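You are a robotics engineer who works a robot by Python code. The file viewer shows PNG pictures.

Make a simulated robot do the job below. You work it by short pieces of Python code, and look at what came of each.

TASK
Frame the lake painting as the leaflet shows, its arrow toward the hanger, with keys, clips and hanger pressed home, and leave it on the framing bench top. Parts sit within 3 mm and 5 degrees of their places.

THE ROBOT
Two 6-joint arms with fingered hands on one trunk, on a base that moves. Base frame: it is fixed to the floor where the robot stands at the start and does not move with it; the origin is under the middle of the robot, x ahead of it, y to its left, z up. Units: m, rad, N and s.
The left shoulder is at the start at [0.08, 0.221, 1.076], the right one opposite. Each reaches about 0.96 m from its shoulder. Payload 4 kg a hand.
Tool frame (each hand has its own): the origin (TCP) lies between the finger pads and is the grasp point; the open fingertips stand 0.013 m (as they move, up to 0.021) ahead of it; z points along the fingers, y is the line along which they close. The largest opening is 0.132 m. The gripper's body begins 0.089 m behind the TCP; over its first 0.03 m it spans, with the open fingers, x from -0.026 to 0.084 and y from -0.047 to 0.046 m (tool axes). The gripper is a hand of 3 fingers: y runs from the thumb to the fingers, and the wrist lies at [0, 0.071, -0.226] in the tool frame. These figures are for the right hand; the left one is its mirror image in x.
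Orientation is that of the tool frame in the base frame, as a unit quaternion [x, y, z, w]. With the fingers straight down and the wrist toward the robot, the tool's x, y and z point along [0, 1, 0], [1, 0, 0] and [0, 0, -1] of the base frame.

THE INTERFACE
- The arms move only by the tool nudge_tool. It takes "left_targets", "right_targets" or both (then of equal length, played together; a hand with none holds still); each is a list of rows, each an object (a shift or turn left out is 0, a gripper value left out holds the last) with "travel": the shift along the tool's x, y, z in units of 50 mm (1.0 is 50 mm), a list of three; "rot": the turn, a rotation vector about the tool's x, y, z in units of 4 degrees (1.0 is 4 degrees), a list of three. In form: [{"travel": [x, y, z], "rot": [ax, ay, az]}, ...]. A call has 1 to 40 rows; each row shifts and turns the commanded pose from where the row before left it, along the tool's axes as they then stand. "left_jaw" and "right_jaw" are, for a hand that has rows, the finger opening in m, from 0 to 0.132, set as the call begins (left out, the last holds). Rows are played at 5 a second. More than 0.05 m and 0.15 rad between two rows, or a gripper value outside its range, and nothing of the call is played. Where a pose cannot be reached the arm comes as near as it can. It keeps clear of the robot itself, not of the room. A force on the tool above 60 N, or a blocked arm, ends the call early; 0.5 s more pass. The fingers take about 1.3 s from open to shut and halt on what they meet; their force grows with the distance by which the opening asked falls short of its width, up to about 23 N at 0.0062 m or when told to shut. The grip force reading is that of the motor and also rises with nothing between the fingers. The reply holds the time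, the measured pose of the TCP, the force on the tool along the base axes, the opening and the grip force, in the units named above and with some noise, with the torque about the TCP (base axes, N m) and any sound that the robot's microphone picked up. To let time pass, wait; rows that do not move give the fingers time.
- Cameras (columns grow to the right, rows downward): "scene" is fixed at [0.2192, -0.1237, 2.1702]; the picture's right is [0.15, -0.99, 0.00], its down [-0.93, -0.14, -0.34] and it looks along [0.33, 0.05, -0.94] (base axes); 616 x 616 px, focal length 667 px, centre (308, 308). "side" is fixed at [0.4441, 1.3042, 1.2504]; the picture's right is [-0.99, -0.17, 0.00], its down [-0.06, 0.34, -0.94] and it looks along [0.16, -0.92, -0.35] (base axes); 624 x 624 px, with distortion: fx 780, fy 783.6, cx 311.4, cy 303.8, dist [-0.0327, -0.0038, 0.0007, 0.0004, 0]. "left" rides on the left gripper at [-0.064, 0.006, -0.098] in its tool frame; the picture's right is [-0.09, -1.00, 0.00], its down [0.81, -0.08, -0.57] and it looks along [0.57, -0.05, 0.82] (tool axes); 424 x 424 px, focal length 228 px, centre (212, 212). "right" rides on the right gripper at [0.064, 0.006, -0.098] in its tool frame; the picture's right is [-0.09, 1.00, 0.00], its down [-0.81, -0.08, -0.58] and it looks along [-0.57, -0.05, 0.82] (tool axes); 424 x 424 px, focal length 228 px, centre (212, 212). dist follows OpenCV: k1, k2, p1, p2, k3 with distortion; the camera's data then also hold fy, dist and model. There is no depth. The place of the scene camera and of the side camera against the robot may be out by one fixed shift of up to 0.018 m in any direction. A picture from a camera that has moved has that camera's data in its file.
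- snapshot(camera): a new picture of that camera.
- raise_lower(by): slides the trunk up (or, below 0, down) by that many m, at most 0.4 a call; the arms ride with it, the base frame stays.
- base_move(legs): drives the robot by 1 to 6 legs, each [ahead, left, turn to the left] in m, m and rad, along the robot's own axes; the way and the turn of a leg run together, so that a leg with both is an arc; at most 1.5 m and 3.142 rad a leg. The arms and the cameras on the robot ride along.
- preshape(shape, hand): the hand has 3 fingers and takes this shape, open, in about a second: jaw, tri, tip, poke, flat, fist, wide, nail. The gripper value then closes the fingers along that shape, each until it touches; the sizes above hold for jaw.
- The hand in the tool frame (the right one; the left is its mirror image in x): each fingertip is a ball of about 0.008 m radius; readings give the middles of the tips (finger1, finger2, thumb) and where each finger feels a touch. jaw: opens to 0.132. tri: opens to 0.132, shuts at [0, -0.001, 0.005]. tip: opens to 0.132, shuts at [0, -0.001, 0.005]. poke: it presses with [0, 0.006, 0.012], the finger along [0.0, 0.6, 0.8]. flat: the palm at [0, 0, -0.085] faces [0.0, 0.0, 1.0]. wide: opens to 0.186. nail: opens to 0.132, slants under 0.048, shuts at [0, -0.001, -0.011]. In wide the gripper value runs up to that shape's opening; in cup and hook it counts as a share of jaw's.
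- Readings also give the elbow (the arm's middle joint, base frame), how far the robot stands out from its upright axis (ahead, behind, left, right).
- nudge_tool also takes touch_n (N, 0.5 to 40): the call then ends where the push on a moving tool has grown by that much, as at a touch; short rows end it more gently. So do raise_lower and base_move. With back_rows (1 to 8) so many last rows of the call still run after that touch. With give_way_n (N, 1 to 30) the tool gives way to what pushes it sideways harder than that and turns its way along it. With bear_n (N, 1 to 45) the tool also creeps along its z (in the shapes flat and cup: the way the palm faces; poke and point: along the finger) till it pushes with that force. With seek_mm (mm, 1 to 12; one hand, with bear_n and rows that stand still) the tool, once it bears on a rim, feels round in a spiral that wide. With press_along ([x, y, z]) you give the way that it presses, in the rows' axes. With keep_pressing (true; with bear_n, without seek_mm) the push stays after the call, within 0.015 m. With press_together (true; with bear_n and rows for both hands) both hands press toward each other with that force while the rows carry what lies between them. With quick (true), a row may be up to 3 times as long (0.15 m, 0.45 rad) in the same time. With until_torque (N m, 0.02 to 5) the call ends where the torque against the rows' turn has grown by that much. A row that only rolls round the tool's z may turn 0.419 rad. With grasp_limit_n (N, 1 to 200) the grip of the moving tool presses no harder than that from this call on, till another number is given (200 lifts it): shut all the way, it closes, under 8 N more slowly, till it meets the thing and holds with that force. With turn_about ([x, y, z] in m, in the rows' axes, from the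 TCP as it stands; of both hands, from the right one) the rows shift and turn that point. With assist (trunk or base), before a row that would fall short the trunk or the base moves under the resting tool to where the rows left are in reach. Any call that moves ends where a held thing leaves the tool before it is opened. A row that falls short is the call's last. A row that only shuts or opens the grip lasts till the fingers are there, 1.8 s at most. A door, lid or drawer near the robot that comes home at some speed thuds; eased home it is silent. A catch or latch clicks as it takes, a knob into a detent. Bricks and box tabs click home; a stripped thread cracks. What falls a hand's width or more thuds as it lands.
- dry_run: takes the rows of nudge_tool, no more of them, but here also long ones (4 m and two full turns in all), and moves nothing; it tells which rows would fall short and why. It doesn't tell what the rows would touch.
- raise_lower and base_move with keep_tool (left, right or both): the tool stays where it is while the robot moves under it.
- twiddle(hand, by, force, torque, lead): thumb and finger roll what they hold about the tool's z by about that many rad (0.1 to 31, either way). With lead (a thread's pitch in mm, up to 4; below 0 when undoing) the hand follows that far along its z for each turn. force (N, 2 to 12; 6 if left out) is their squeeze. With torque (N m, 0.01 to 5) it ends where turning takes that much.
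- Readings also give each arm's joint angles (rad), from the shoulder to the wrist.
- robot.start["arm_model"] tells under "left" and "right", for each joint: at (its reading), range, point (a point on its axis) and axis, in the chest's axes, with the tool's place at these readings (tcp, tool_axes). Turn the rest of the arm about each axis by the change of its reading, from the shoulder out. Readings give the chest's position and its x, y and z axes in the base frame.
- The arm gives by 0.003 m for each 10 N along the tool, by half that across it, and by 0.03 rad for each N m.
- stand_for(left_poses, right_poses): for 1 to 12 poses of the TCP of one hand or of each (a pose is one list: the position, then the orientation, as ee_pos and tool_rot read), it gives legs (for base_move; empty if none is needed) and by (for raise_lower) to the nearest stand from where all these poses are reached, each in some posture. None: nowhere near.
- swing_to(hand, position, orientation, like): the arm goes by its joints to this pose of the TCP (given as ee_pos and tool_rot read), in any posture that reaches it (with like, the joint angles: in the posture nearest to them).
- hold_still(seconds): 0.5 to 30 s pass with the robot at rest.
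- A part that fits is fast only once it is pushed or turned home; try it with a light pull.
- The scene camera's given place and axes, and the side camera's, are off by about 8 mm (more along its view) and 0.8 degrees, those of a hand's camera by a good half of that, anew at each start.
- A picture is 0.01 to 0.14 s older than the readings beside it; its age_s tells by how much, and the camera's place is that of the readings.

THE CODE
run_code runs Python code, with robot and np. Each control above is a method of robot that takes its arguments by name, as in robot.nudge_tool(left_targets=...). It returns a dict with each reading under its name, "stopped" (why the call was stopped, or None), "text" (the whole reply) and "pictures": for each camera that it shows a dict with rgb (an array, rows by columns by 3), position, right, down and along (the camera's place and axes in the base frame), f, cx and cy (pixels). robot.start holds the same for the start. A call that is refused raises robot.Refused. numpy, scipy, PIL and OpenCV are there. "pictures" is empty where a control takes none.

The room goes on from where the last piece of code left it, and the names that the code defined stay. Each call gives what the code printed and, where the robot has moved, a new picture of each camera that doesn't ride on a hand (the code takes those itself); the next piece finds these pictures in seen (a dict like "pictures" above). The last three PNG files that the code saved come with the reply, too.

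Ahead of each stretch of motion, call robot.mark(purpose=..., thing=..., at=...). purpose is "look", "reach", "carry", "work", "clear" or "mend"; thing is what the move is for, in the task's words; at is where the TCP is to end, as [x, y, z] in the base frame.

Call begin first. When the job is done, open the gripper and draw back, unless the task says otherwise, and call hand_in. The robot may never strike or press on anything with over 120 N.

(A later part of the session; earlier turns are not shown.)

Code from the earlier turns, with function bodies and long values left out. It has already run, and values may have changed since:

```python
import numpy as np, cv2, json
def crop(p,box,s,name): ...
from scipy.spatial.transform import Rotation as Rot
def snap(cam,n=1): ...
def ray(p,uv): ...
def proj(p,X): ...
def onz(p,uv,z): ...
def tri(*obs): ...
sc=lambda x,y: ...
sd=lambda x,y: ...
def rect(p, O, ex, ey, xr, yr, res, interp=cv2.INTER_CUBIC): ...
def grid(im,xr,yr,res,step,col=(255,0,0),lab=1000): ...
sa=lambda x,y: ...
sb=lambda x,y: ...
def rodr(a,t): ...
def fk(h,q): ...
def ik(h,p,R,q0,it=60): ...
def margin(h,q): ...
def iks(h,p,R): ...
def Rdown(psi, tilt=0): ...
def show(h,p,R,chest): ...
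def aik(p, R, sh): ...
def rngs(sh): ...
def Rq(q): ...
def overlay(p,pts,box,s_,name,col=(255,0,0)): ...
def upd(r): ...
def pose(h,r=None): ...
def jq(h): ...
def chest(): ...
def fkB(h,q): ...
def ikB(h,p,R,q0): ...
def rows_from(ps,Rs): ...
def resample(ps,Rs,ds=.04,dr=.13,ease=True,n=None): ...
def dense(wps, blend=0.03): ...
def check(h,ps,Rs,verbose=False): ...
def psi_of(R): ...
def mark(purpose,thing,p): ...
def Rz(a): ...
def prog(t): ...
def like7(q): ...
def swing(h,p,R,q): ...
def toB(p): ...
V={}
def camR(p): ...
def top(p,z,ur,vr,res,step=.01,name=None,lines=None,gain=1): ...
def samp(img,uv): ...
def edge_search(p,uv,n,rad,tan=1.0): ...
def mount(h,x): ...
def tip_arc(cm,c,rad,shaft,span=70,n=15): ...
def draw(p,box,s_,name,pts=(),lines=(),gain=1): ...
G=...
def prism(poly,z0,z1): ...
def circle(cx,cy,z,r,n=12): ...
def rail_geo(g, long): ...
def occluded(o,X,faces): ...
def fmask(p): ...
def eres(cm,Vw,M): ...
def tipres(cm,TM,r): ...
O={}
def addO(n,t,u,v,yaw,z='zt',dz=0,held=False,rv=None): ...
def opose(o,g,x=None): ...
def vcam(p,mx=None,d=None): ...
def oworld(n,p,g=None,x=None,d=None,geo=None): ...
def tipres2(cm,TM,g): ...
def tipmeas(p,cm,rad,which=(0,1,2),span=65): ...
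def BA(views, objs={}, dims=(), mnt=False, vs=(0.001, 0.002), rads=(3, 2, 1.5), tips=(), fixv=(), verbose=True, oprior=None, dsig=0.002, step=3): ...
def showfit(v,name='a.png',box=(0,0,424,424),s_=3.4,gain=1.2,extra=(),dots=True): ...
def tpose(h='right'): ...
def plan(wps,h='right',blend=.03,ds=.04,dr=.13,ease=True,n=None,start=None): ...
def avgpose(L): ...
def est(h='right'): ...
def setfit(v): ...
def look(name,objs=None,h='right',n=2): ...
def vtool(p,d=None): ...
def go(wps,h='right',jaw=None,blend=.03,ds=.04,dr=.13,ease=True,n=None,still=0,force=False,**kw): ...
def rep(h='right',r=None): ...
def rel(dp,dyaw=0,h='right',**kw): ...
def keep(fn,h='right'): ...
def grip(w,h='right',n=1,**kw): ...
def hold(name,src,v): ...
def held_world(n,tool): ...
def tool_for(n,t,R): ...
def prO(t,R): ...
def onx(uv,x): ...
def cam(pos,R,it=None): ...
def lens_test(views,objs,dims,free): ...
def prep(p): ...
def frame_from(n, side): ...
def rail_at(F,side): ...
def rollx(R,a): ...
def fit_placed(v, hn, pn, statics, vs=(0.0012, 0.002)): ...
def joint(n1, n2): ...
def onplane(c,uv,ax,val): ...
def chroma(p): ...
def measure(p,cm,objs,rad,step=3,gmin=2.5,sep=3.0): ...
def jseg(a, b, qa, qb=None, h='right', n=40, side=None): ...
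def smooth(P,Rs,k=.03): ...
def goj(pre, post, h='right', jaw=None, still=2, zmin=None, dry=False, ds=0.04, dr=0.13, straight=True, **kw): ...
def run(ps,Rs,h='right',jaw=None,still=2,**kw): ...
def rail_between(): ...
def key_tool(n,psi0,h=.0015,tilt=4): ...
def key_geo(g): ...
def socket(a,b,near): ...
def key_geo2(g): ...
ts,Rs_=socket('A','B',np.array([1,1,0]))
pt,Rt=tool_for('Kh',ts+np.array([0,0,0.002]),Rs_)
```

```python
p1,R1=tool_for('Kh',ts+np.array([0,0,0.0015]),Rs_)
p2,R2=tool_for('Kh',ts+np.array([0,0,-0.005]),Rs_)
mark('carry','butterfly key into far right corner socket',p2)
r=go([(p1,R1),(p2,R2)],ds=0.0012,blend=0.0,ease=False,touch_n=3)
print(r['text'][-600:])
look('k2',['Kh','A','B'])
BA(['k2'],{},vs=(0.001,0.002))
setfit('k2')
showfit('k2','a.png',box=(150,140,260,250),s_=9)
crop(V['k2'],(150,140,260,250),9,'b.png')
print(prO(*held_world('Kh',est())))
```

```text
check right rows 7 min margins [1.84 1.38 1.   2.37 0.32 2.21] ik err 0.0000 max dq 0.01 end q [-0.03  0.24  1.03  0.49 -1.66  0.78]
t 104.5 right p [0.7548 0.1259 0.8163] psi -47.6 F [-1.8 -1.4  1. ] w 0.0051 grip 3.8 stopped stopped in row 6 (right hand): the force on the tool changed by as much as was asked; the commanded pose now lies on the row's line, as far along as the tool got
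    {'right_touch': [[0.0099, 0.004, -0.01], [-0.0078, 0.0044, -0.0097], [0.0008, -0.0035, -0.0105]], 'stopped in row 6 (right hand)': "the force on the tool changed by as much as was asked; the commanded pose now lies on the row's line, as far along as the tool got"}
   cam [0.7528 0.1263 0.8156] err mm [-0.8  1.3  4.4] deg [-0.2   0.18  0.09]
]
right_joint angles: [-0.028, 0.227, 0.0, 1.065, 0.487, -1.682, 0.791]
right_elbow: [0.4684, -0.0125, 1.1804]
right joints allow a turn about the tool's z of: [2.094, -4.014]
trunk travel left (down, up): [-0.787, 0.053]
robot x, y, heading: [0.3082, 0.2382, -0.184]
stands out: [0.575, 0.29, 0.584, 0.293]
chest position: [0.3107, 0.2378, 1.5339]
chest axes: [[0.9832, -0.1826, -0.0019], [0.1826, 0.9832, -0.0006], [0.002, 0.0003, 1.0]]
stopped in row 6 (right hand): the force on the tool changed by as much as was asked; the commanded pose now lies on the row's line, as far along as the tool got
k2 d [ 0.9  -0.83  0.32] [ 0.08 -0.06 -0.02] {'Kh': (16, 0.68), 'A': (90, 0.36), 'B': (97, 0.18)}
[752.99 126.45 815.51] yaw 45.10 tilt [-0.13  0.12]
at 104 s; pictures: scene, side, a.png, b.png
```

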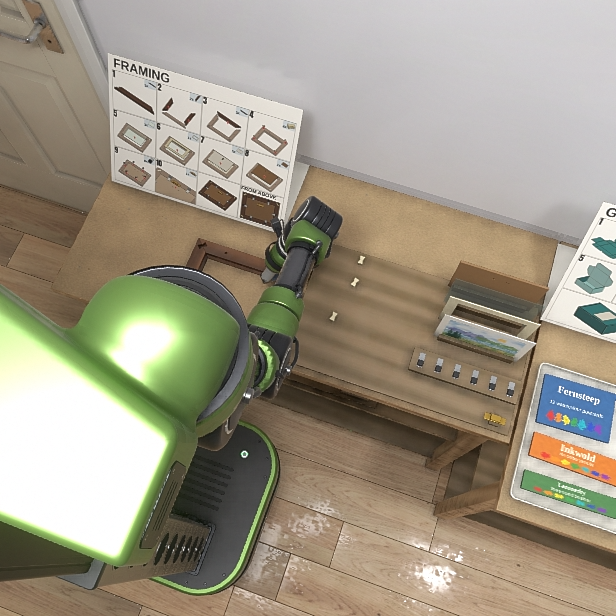

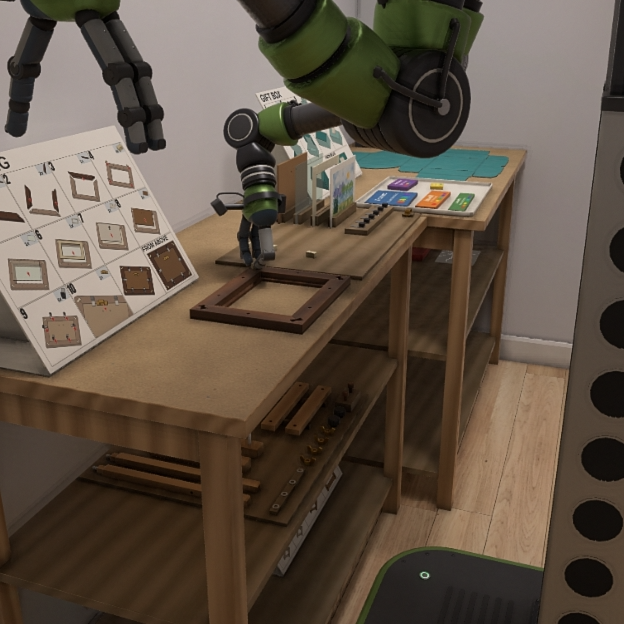

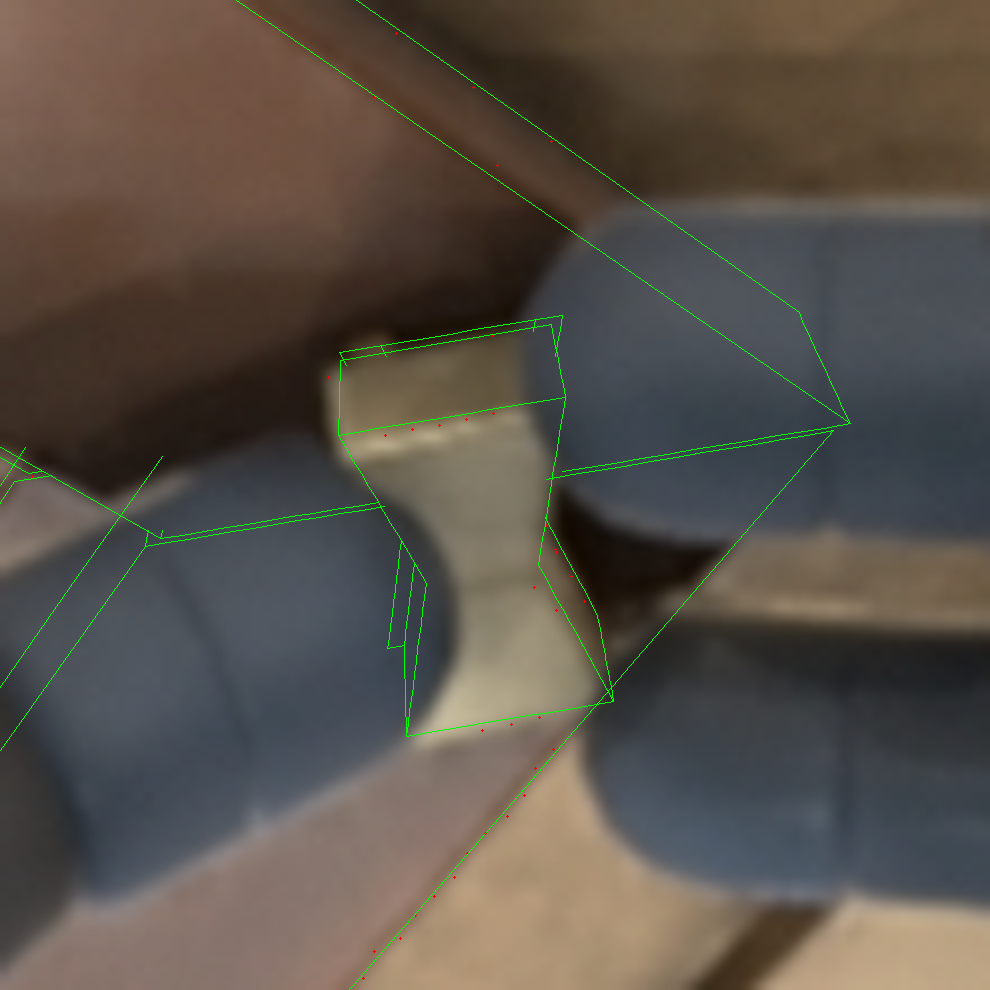

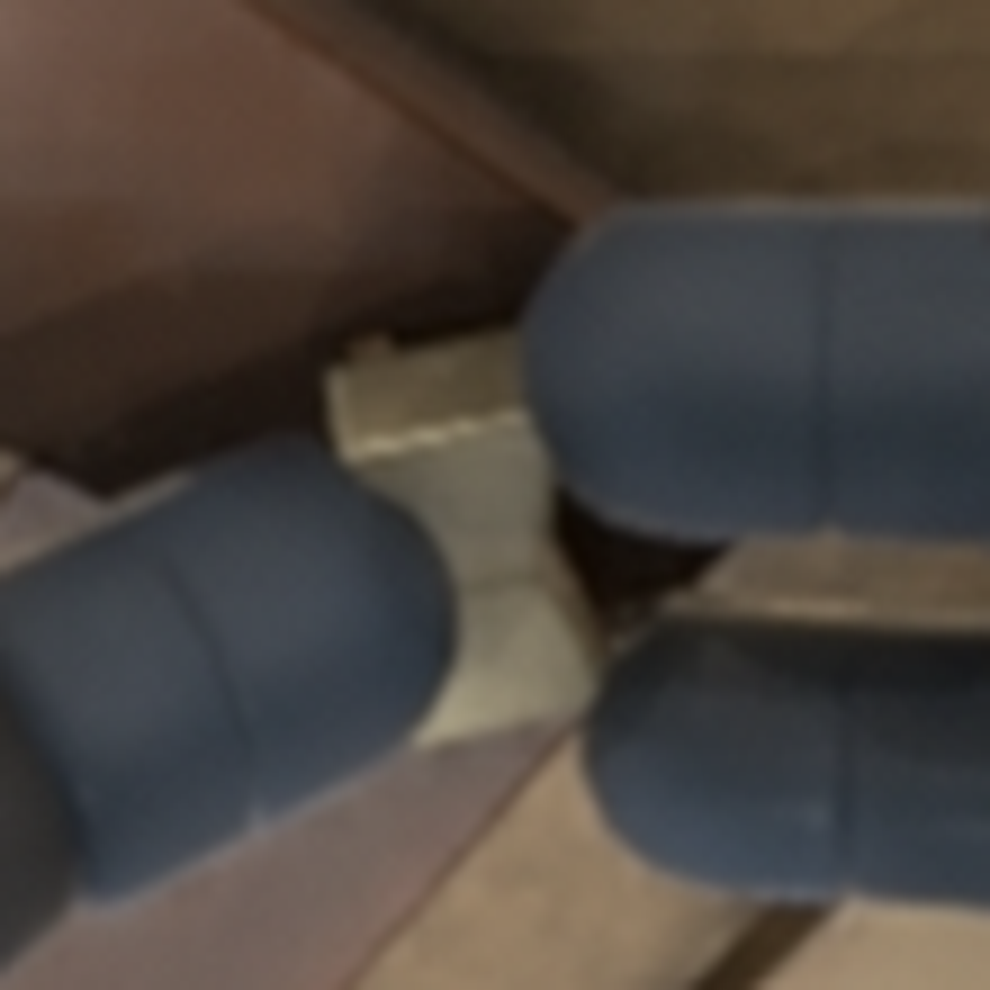

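```python
from PIL import Image
ims=[]
for v in V:
    c=vcam(V[v]) if V[v].get('h','right')=='right' else None
    if c is None: continue
    for nm,P in [('K3',np.array([0.6912,0.0071,0.812])),('K2',np.array([0.7805,-0.0118,0.812])),('K1',np.array([0.836,-0.0084,0.812]))]:
        try:
            uv=proj(c,P)
        except Exception as e:
            print(v,e); break
        d=P-np.array(c['position'])
        if np.dot(d,c['along'])>0 and 15<uv[0]<409 and 15<uv[1]<409:
            ang=np.degrees(np.arccos(-d[2]/np.linalg.norm(d)))
            print(v,nm,np.round(uv),'dist %.0f depth %.0f ang %.0f'%(1000*np.linalg.norm(d),1000*np.dot(d,c['along']),ang))
```

```text
a0 K3 [177. 168.] dist 306 depth 297 ang 26
a0 K2 [111. 177.] dist 337 depth 305 ang 35
a0 K1 [ 79. 192.] dist 369 depth 318 ang 42
a1 K3 [114. 239.] dist 239 depth 218 ang 47
a2 K3 [ 79. 285.] dist 198 depth 165 ang 56
a3 K3 [ 78. 286.] dist 198 depth 165 ang 56
a4 K3 [ 79. 285.] dist 198 depth 165 ang 56
c0 K3 [315.  51.] dist 164 depth 126 ang 24
c0 K2 [271. 194.] dist 184 depth 178 ang 35
c0 K1 [271. 245.] dist 219 depth 210 ang 47
c1 K3 [345.  52.] dist 126 depth 93 ang 29
c1 K2 [281. 226.] dist 152 depth 145 ang 43
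c1 K1 [279. 281.] dist 192 depth 177 ang 55
d0 K2 [ 54. 331.] dist 243 depth 184 ang 64
d0 K1 [ 86. 361.] dist 284 depth 215 ang 68
d1 K2 [ 45. 334.] dist 235 depth 174 ang 65
d1 K1 [ 81. 364.] dist 275 depth 206 ang 68
d2 K2 [ 46. 336.] dist 237 depth 175 ang 65
d2 K1 [ 82. 365.] dist 277 depth 208 ang 69
d3 K2 [ 49. 333.] dist 238 depth 177 ang 64
d3 K1 [ 84. 363.] dist 277 depth 209 ang 68
e0 K2 [347. 170.] dist 222 depth 189 ang 39
e0 K1 [336. 222.] dist 251 depth 220 ang 46
g0 K3 [ 62. 235.] dist 210 depth 175 ang 48
g0 K2 [ 20. 107.] dist 171 depth 123 ang 35
g1 K3 [ 43. 260.] dist 191 depth 151 ang 54
h0 K3 [324. 349.] dist 321 depth 254 ang 70
h0 K2 [396. 346.] dist 376 depth 266 ang 73
h1 K3 [320. 355.] dist 316 depth 248 ang 71
h1 K2 [395. 352.] dist 369 depth 260 ang 74
h2 K3 [318. 356.] dist 316 depth 248 ang 71
h2 K2 [393. 353.] dist 369 depth 260 ang 74
h3 K3 [316. 355.] dist 316 depth 249 ang 71
h3 K2 [390. 352.] dist 369 depth 261 ang 74
h4 K3 [317. 355.] dist 316 depth 250 ang 71
h4 K2 [391. 352.] dist 369 depth 262 ang 74
i0 K3 [235. 273.] dist 349 depth 335 ang 54
i0 K2 [287. 256.] dist 387 depth 361 ang 58
i0 K1 [316. 240.] dist 408 depth 368 ang 60
j0 K3 [194.  72.] dist 128 depth 109 ang 5
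j1 K3 [184.  78.] dist 95 depth 82 ang 5
j2 K3 [184.  78.] dist 96 depth 82 ang 5
k0 K3 [276. 314.] dist 216 depth 190 ang 58
k0 K2 [382. 254.] dist 206 depth 163 ang 56
k1 K3 [277. 319.] dist 214 depth 187 ang 59
k1 K2 [385. 260.] dist 204 depth 160 ang 58
k2 K3 [278. 321.] dist 212 depth 185 ang 60
k2 K2 [387. 262.] dist 203 depth 158 ang 58
at 104 s; pictures: none, as the robot has not moved
```

```python
def patch(v,P,half=18,s=9,gain=1.3):
    c=vcam(V[v]); uv=proj(c,P)
    im=np.asarray(V[v]['rgb']).astype(np.float32)
    x0,y0=int(round(uv[0]-half)),int(round(uv[1]-half))
    im=Image.fromarray(np.clip(im*gain,0,255).astype(np.uint8)).crop((x0,y0,x0+2*half,y0+2*half)).resize((2*half*s,2*half*s),Image.BICUBIC)
    return im
K3=np.array([0.6912,0.0071,0.812]);K2=np.array([0.7805,-0.0118,0.812])
L=[('a2',K3),('a4',K3),('c1',K3),('c1',K2),('g1',K3),('k0',K3),('k1',K2),('k2',K2),('d1',K2)]
W=Image.new('RGB',(324*3,324*3))
for i,(v,P) in enumerate(L): W.paste(patch(v,P),(324*(i%3),324*(i//3)))
W.save('a.png')
```

```text
at 104 s; pictures: a.png
```

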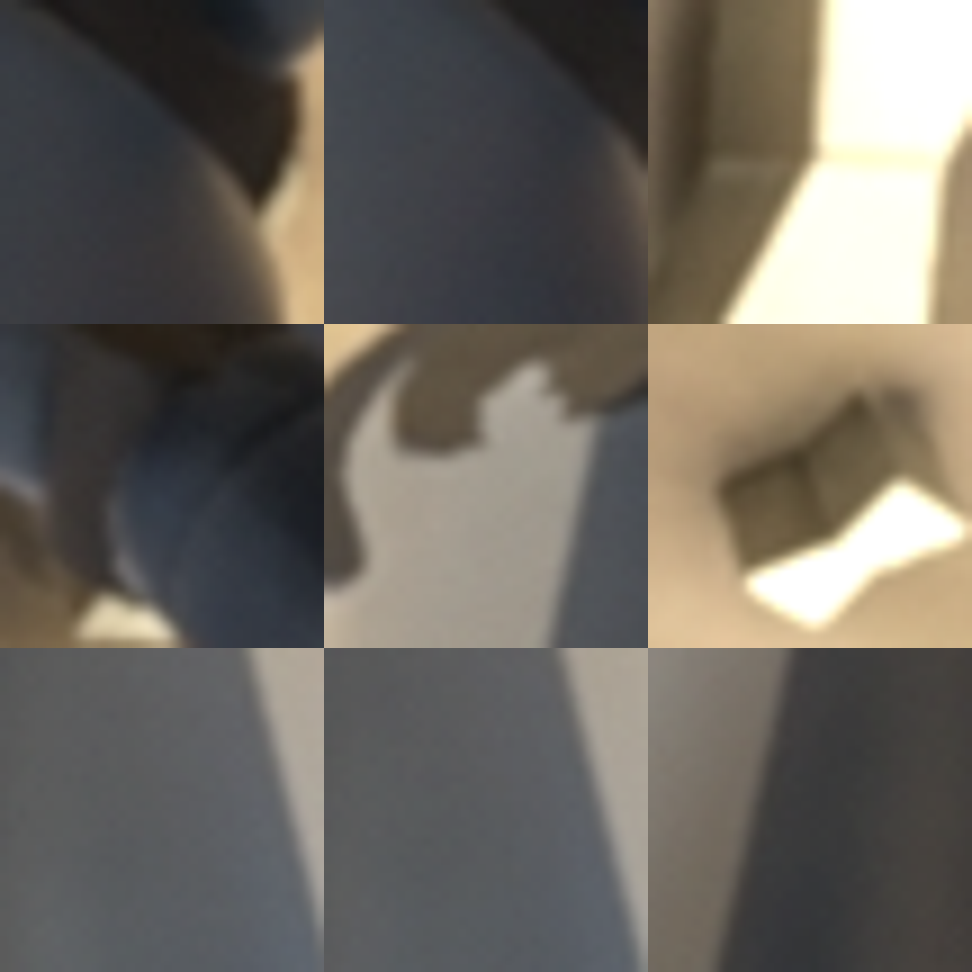

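```python
p=snap('right',8)
print(type(p), p.keys() if isinstance(p,dict) else None)
from PIL import ImageDraw
def keypts(n,z):
    t,R=opose(O[n],G) if False else (None,None)
def outline(x,y,yaw,z):
    kl,ka,kb=G['kl'],G['ka'],G['kb']
    P=np.array([[kl,kb],[0,ka],[-kl,kb],[-kl,-kb],[0,-ka],[kl,-kb],[kl,kb]])
    c,s=np.cos(yaw),np.sin(yaw)
    return np.c_[x+c*P[:,0]-s*P[:,1],y+s*P[:,0]+c*P[:,1],np.full(7,z)]
W=Image.new('RGB',(1000,1000))
for i,(v,rgb) in enumerate([('k0',V['k0']['rgb']),('k2',p['rgb'])]):
    c=vcam(V[v]); uv=proj(c,K3); half=20; s=12.5
    x0,y0=int(round(uv[0]-half)),int(round(uv[1]-half))
    im=Image.fromarray(np.clip(np.asarray(rgb)*1.1,0,255).astype(np.uint8)).crop((x0,y0,x0+2*half,y0+2*half)).resize((500,500),Image.BICUBIC)
    W.paste(im,(500*i,0))
    d=ImageDraw.Draw(im)
    x=O['K3t']['x']
    for z,col in [(G['zt'],'red'),(G['zt']+0.002,'cyan'),(G['zt']+0.0111,'green')]:
        Q=[(np.array(proj(c,P))+0.5-[x0,y0])*s for P in outline(x[0],x[1],x[5],z)]
        d.line([tuple(q) for q in Q],fill=col)
    W.paste(im,(500*i,500))
W.save('a.png')
```

```text
<class 'dict'> dict_keys(['position', 'right', 'down', 'along', 'f', 'cx', 'cy', 'age_s', 'rgb'])
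at 104 s; pictures: a.png
```

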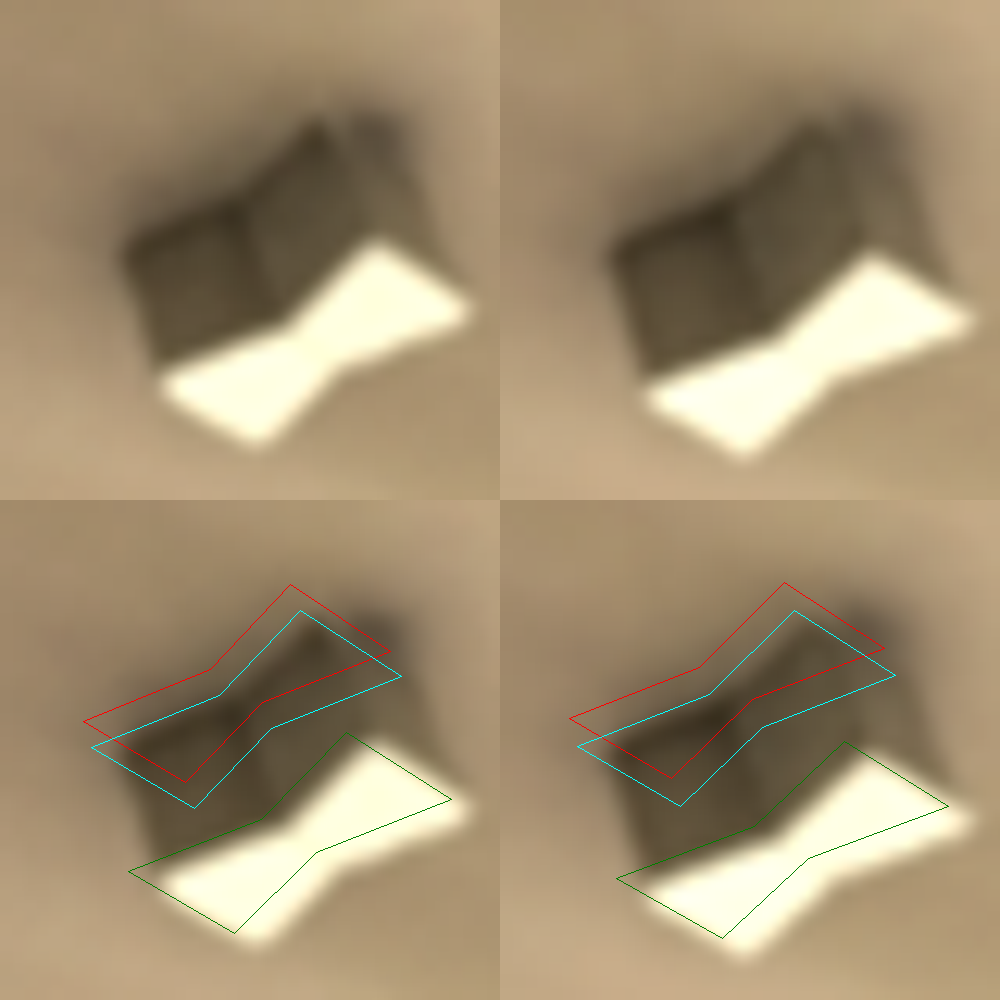

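```python
r=keep(lambda: robot.hold_still(seconds=1.0))
print(r['text'])
import copy
Osave=copy.deepcopy(O)
look('k3',['Kh','A','B'],n=6)
BA(['k3'],{'Kh':(0,1,2,3,4,5)},vs=(0.001,0.002))
setfit('k3')
print(prO(*held_world('Kh',est())))
showfit('k3','a.png',box=(150,140,260,250),s_=9)
showfit('k3','b.png')
```

```text
time: 105.5
left_ee_pos: [0.7516, 0.6595, 1.1554]
left_tool_rot: [-0.583, 0.812, -0.002, 0.013]
left_wrist_force: [0.3, -0.2, 0.3]
left_mean force: [-0.15, -0.09, 0.05]
left_torque: [0.0, -0.02, 0.03]
left_width: 0.1319
left_finger_force: 0.0
left_shape: jaw
left_fingertips: [[-0.0122, 0.0746, 0.005], [0.0114, 0.0739, 0.0051], [0.0005, -0.0754, 0.0032]]
left_joint angles: [0.948, 0.103, 0.0, 2.253, 0.648, -1.881, 2.402]
left_elbow: [0.4815, 0.491, 1.1637]
right_ee_pos: [0.765, -0.011, 0.8164]
right_tool_rot: [0.96, 0.277, 0.036, 0.031]
right_wrist_force: [0.3, 0.3, 1.1]
right_mean force: [0.04, -0.15, 0.94]
right_torque: [-0.04, -0.02, 0.09]
right_width: 0.0051
right_finger_force: 3.5
right_shape: nail
right_fingertips: [[0.0117, 0.0096, -0.0105], [-0.0121, 0.0106, -0.0113], [0.0005, -0.0099, -0.0122]]
right_touch: [[0.01, 0.0035, -0.0101], [-0.0075, 0.0044, -0.0102], [0.0009, -0.0043, -0.0103]]
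right_joint angles: [-0.028, 0.227, 0.0, 1.065, 0.487, -1.681, 0.791]
right_elbow: [0.4684, -0.0125, 1.1804]
trunk travel left (down, up): [-0.787, 0.053]
robot x, y, heading: [0.3082, 0.2382, -0.184]
stands out: [0.575, 0.29, 0.584, 0.293]
chest position: [0.3107, 0.2379, 1.5339]
chest axes: [[0.9832, -0.1826, -0.0018], [0.1825, 0.9832, -0.0007], [0.0019, 0.0003, 1.0]]
Kh [ 2.52 -2.25 -3.48] [6.22 3.49 1.68] +- [ 3.14  0.39  3.91 44.81 65.46 51.46]
k3 d [ 0.39 -0.38  0.21] [ 0.09 -0.06  0.  ] {'Kh': (11, 0.1), 'A': (88, 0.32), 'B': (96, 0.18)}
[754.35 128.73 819.64] yaw 44.38 tilt [6.53 1.74]
at 106 s; pictures: scene, side, a.png, b.png
```

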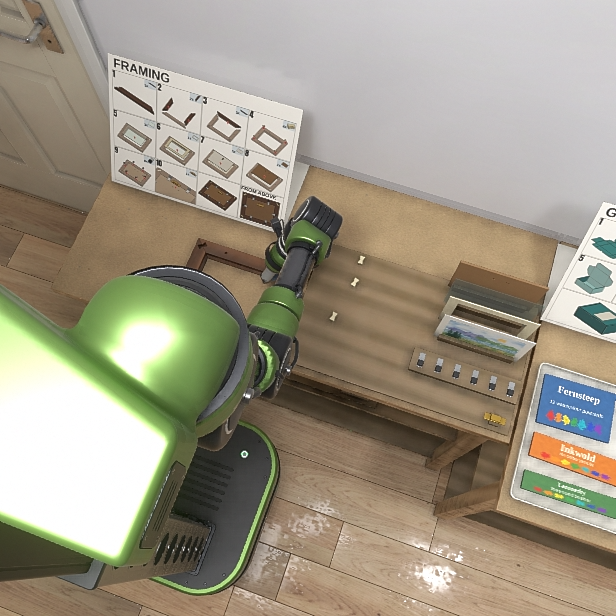

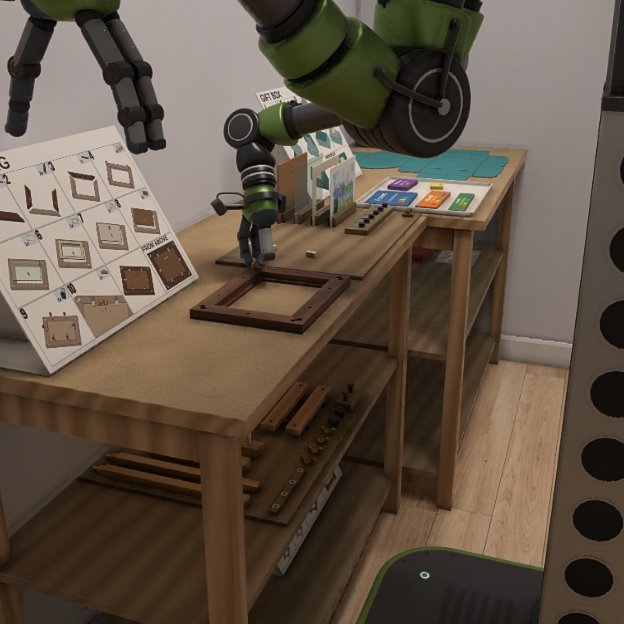

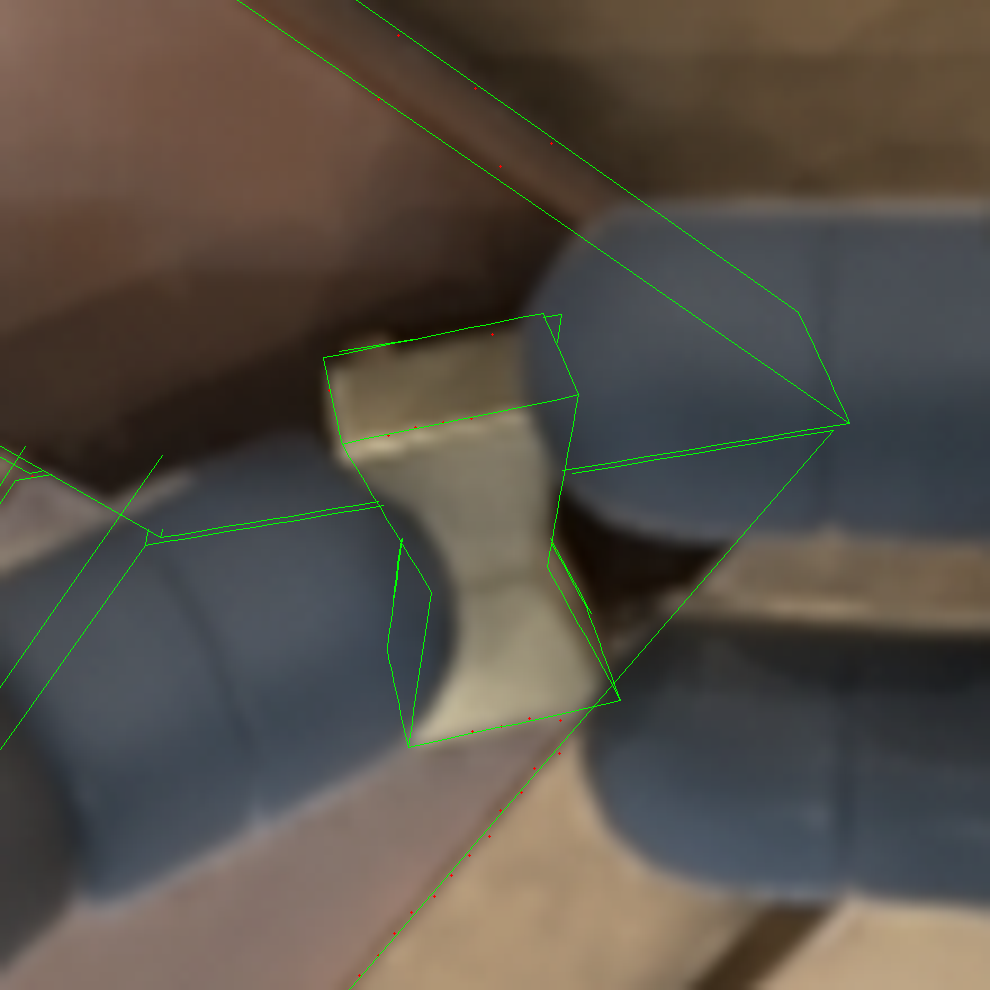

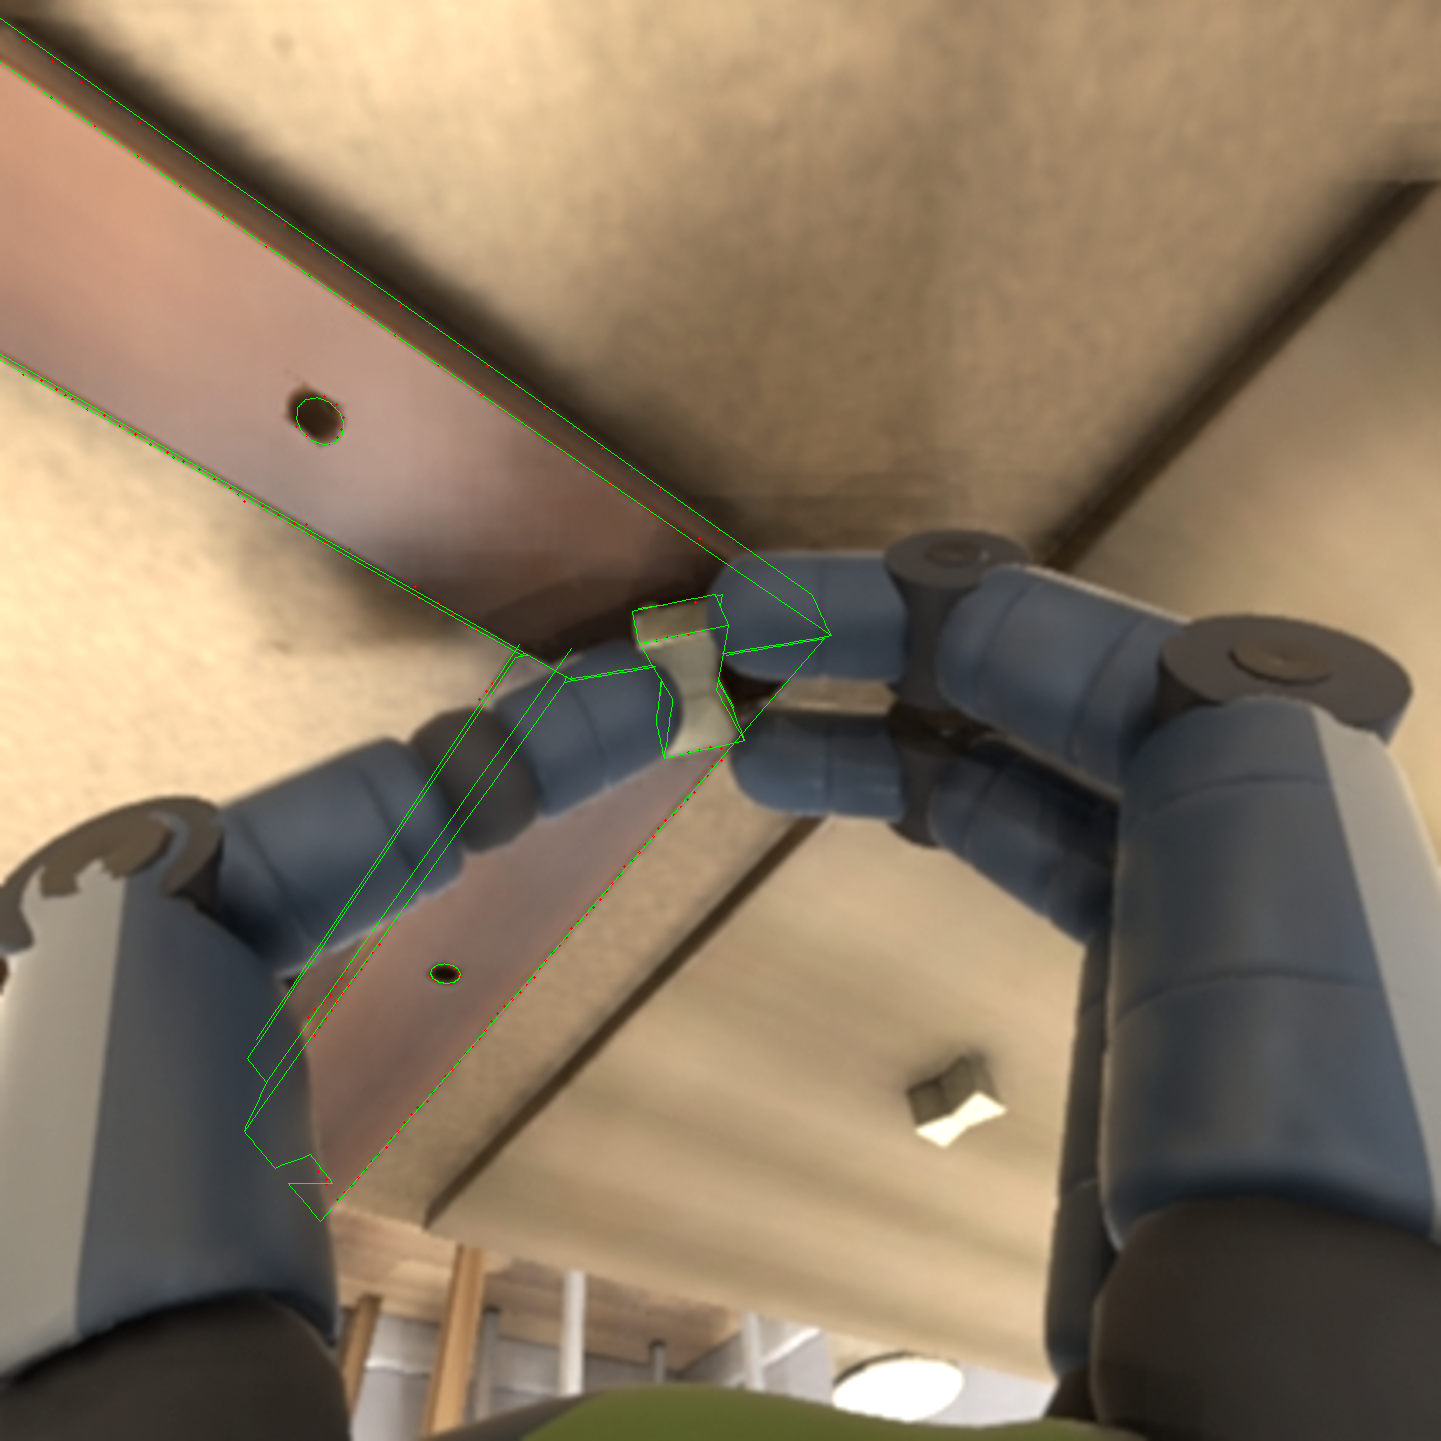

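```python
O['Kh']=copy.deepcopy(Osave['Kh'])
for v in ['k0','k1','k2','k3']:
    O['A']=copy.deepcopy(Osave['A'])
    V[v]['objs']=['A','B']
    BA([v],{'A':(0,1,5)},vs=(0.001,0.002),step=2)
    joint('A','B')
O['A']=copy.deepcopy(Osave['A'])
W=Image.new('RGB',(1200,600))
for i,v in enumerate(['k1','k3']):
    W.paste(Image.fromarray(np.clip(np.asarray(V[v]['rgb'])*1.8,0,255).astype(np.uint8)).crop((165,160,225,220)).resize((600,600),Image.BICUBIC),(600*i,0))
W.save('a.png')
```

```text
A [768.03 230.63   0.  ] [ 0.    0.   90.13] +- [0.28 0.22 2.29]
k0 d [ 1.28 -1.1   1.95] [ 0.08 -0.15  0.05] {'A': (141, 0.21), 'B': (133, 0.28)}
A B gap 1.07 shear 1.08 angle -0.04 d [-1.52  0.    0.  ]
A [767.65 230.37   0.  ] [ 0.   0.  90.2] +- [0.25 0.23 2.59]
k1 d [1.05 0.19 0.76] [ 0.05 -0.03  0.07] {'A': (110, 0.26), 'B': (150, 0.15)}
A B gap 0.69 shear 1.10 angle -0.11 d [-1.27  0.29  0.  ]
A [767.85 230.26   0.  ] [ 0.   0.  89.9] +- [0.25 0.23 2.61]
k2 d [ 1.09 -0.76  0.36] [ 0.06 -0.04 -0.02] {'A': (108, 0.37), 'B': (153, 0.17)}
A B gap 0.44 shear 0.88 angle 0.19 d [-0.93  0.31  0.  ]
A [767.93 230.3    0.  ] [ 0.    0.   89.92] +- [0.26 0.23 2.69]
k3 d [ 0.68 -0.28  0.35] [ 0.05 -0.03 -0.  ] {'A': (110, 0.35), 'B': (154, 0.16)}
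A B gap 0.53 shear 0.93 angle 0.17 d [-1.04  0.28  0.  ]
at 106 s; pictures: a.png
```

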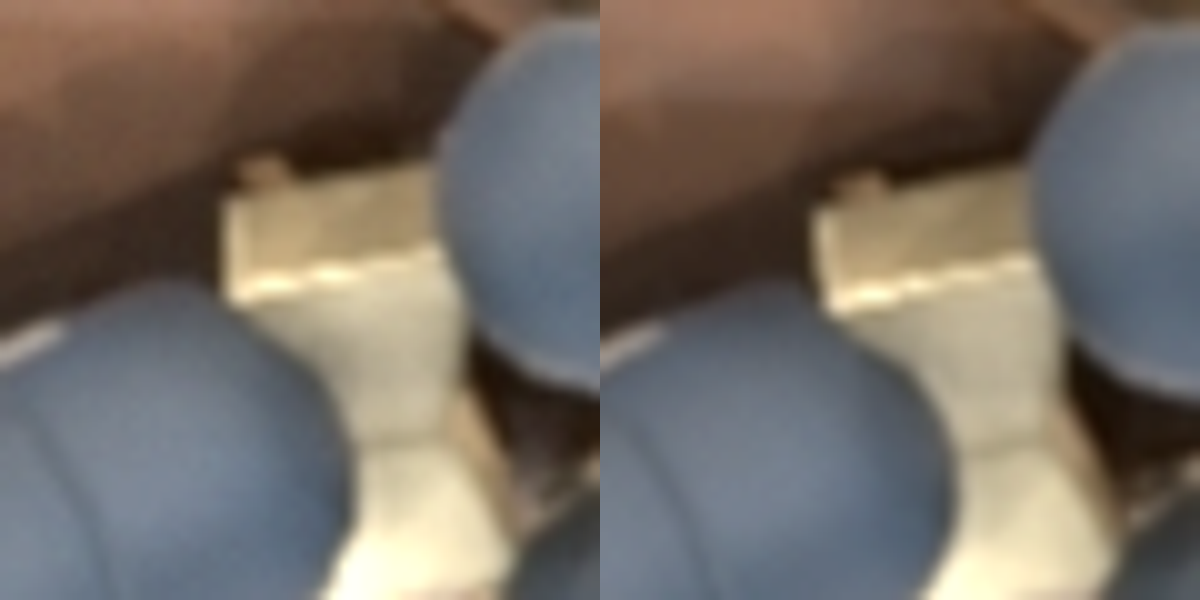

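```python
setfit('k3')
p0,R0=est()
xy=[(0.2,0.5),(0.4,1.0),(0.6,1.4),(1.2,1.2),(1.4,0.6),(0.8,0.4),(0.2,0.8),(0.5,1.0)]
rows=[];prev=np.zeros(2)
for q in xy:
    d=np.array(q)-prev; prev=np.array(q)
    rows.append({'travel':[d[0]/50,d[1]/50,0],'rot':[0,0,0]})
mark('work','ease butterfly key into its socket',p0+R0@np.array([0.0005,0.001,0.0015]))
r=robot.nudge_tool(right_targets=rows,bear_n=2)
upd(r); rep()
print(r['text'][-300:])
look('k4',['A','B'],n=4)
BA(['k4'],{},vs=(0.001,0.002),step=2)
setfit('k4'); print(np.round(est()[0]*1000,2), np.round((R0.T@(est()[0]-p0))*1000,2))
W=Image.new('RGB',(1400,900))
for i,v in enumerate(['k3','k4']):
    W.paste(Image.fromarray(np.clip(np.asarray(V[v]['rgb'])*1.6,0,255).astype(np.uint8)).crop((165,150,235,240)).resize((700,900),Image.BICUBIC),(700*i,0))
W.save('a.png')
```

```text
t 107.2 right p [0.7537 0.1268 0.8141] psi -47.6 F [-0.2  1.2  1.7] w 0.0051 grip 3.8 stopped None
    {'right_touch': [[0.0095, 0.004, -0.0105], [-0.0081, 0.0055, -0.0105], [-0.0007, -0.0052, -0.0088]]}
bout the tool's z of: [2.094, -4.014]
trunk travel left (down, up): [-0.787, 0.053]
robot x, y, heading: [0.3083, 0.2382, -0.184]
stands out: [0.576, 0.29, 0.584, 0.293]
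chest position: [0.3108, 0.2379, 1.5339]
chest axes: [[0.9832, -0.1825, -0.0019], [0.1825, 0.9832, -0.0007], [0.002, 0.0004, 1.0]]
k4 d [ 1.17 -1.1   0.9 ] [ 0.05  0.03 -0.02] {'A': (107, 0.33), 'B': (152, 0.19)}
[754.85 125.09 815.45] [-0.08  0.31  0.92]
at 107 s; pictures: scene, side, a.png
```

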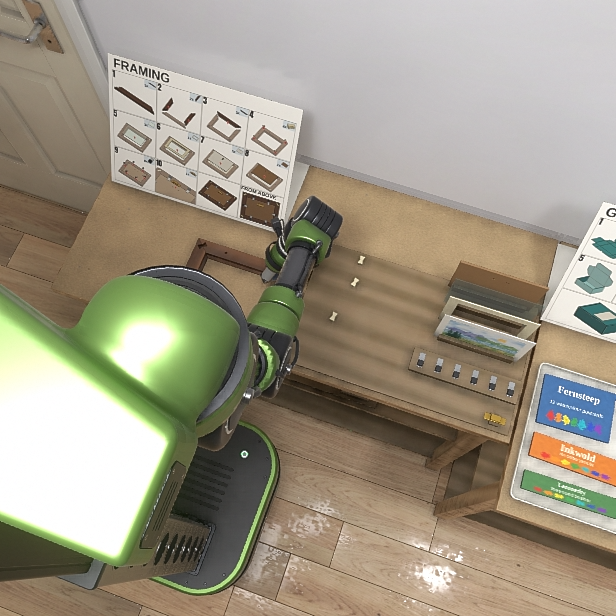

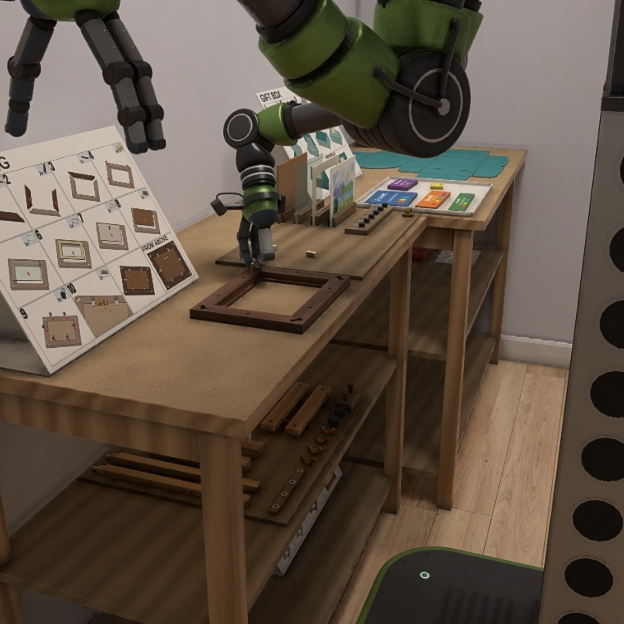

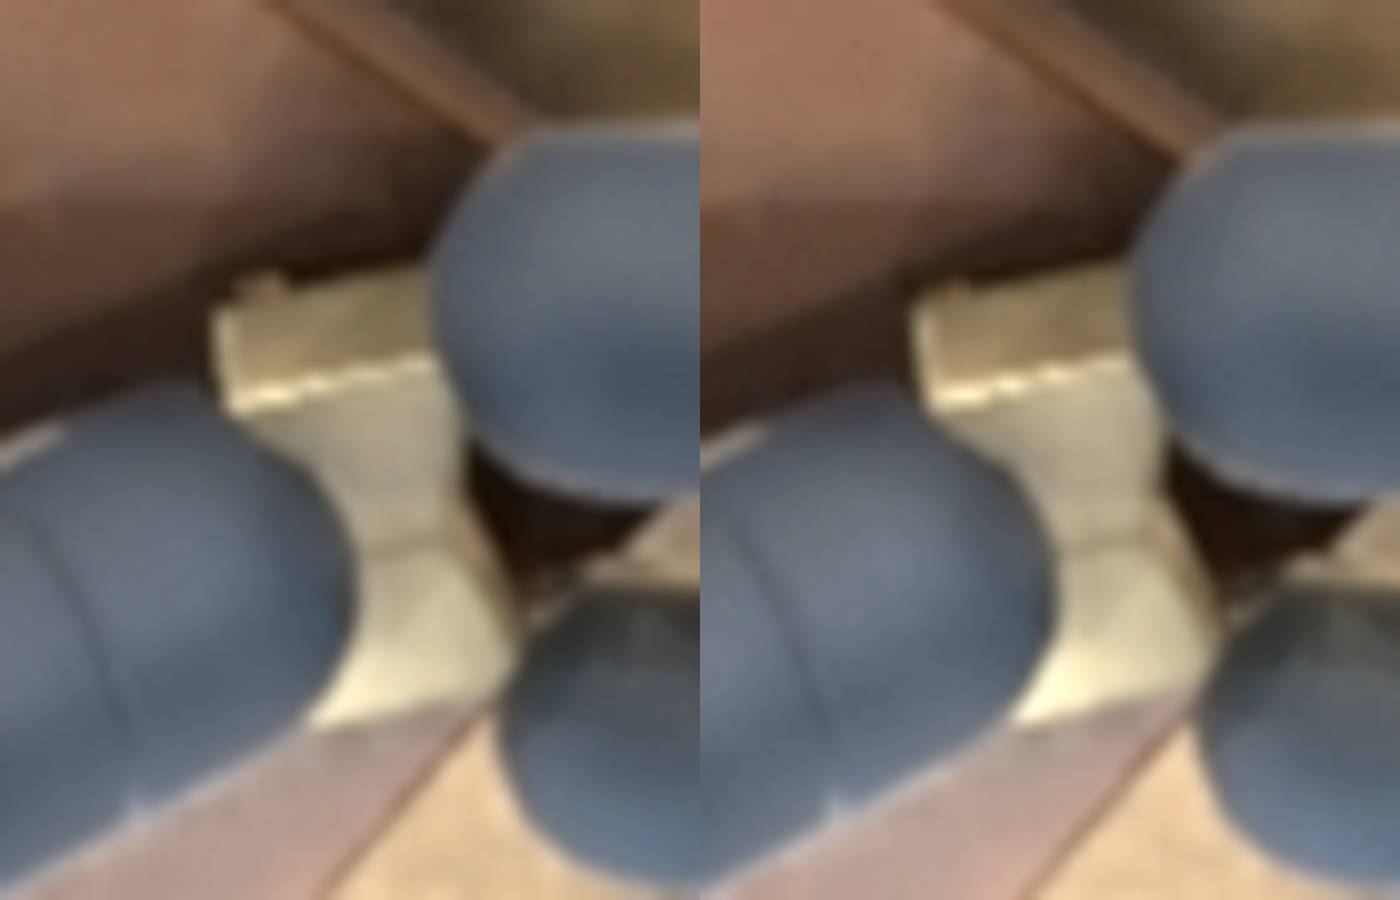

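```python
p0,R0=est()
pu=p0+np.array([0,0,0.013])
mark('work','let go of the key and lift the fingertips over it to press',pu)
rows=[{'travel':[0,0,0],'rot':[0,0,0]}]*2
d=R0.T@np.array([0,0,1.0])
for s_ in (0.004,0.005,0.004): rows.append({'travel':list(d*s_/0.05),'rot':[0,0,0]})
rows.append({'travel':[0,0,0],'rot':[0,0,0]})
r=robot.nudge_tool(right_targets=rows,right_jaw=0.013)
upd(r); rep()
print(r['text'][-200:])
O['KA']={'t':'K2','x':np.array([ts[0],ts[1],0.8135,0,0,np.radians(45)]),'z':None,'held':False,'R0':np.eye(3)}
look('k5',['A','B'],n=4)
BA(['k5'],{},vs=(0.001,0.002),step=2)
setfit('k5'); print(np.round(est()[0]*1000,2))
V['k5']['objs']=['A','B','KA']
showfit('k5','a.png',box=(150,140,260,250),s_=9,gain=1.5)
crop(V['k5'],(150,140,260,250),9,'b.png')
```

```text
t 109.4 right p [0.7549 0.126  0.8285] psi -47.6 F [1.1 0.1 0. ] w 0.0133 grip 0.1 stopped None
ing: [0.3082, 0.2382, -0.184]
stands out: [0.575, 0.29, 0.584, 0.293]
chest position: [0.3108, 0.2378, 1.5339]
chest axes: [[0.9832, -0.1825, -0.0019], [0.1825, 0.9832, -0.0007], [0.002, 0.0003, 1.0]]
k5 d [ 0.79 -1.02  0.94] [ 0.07 -0.11  0.04] {'A': (142, 0.22), 'B': (162, 0.19)}
[754.96 124.72 828.4 ]
at 109 s; pictures: scene, side, a.png, b.png
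```

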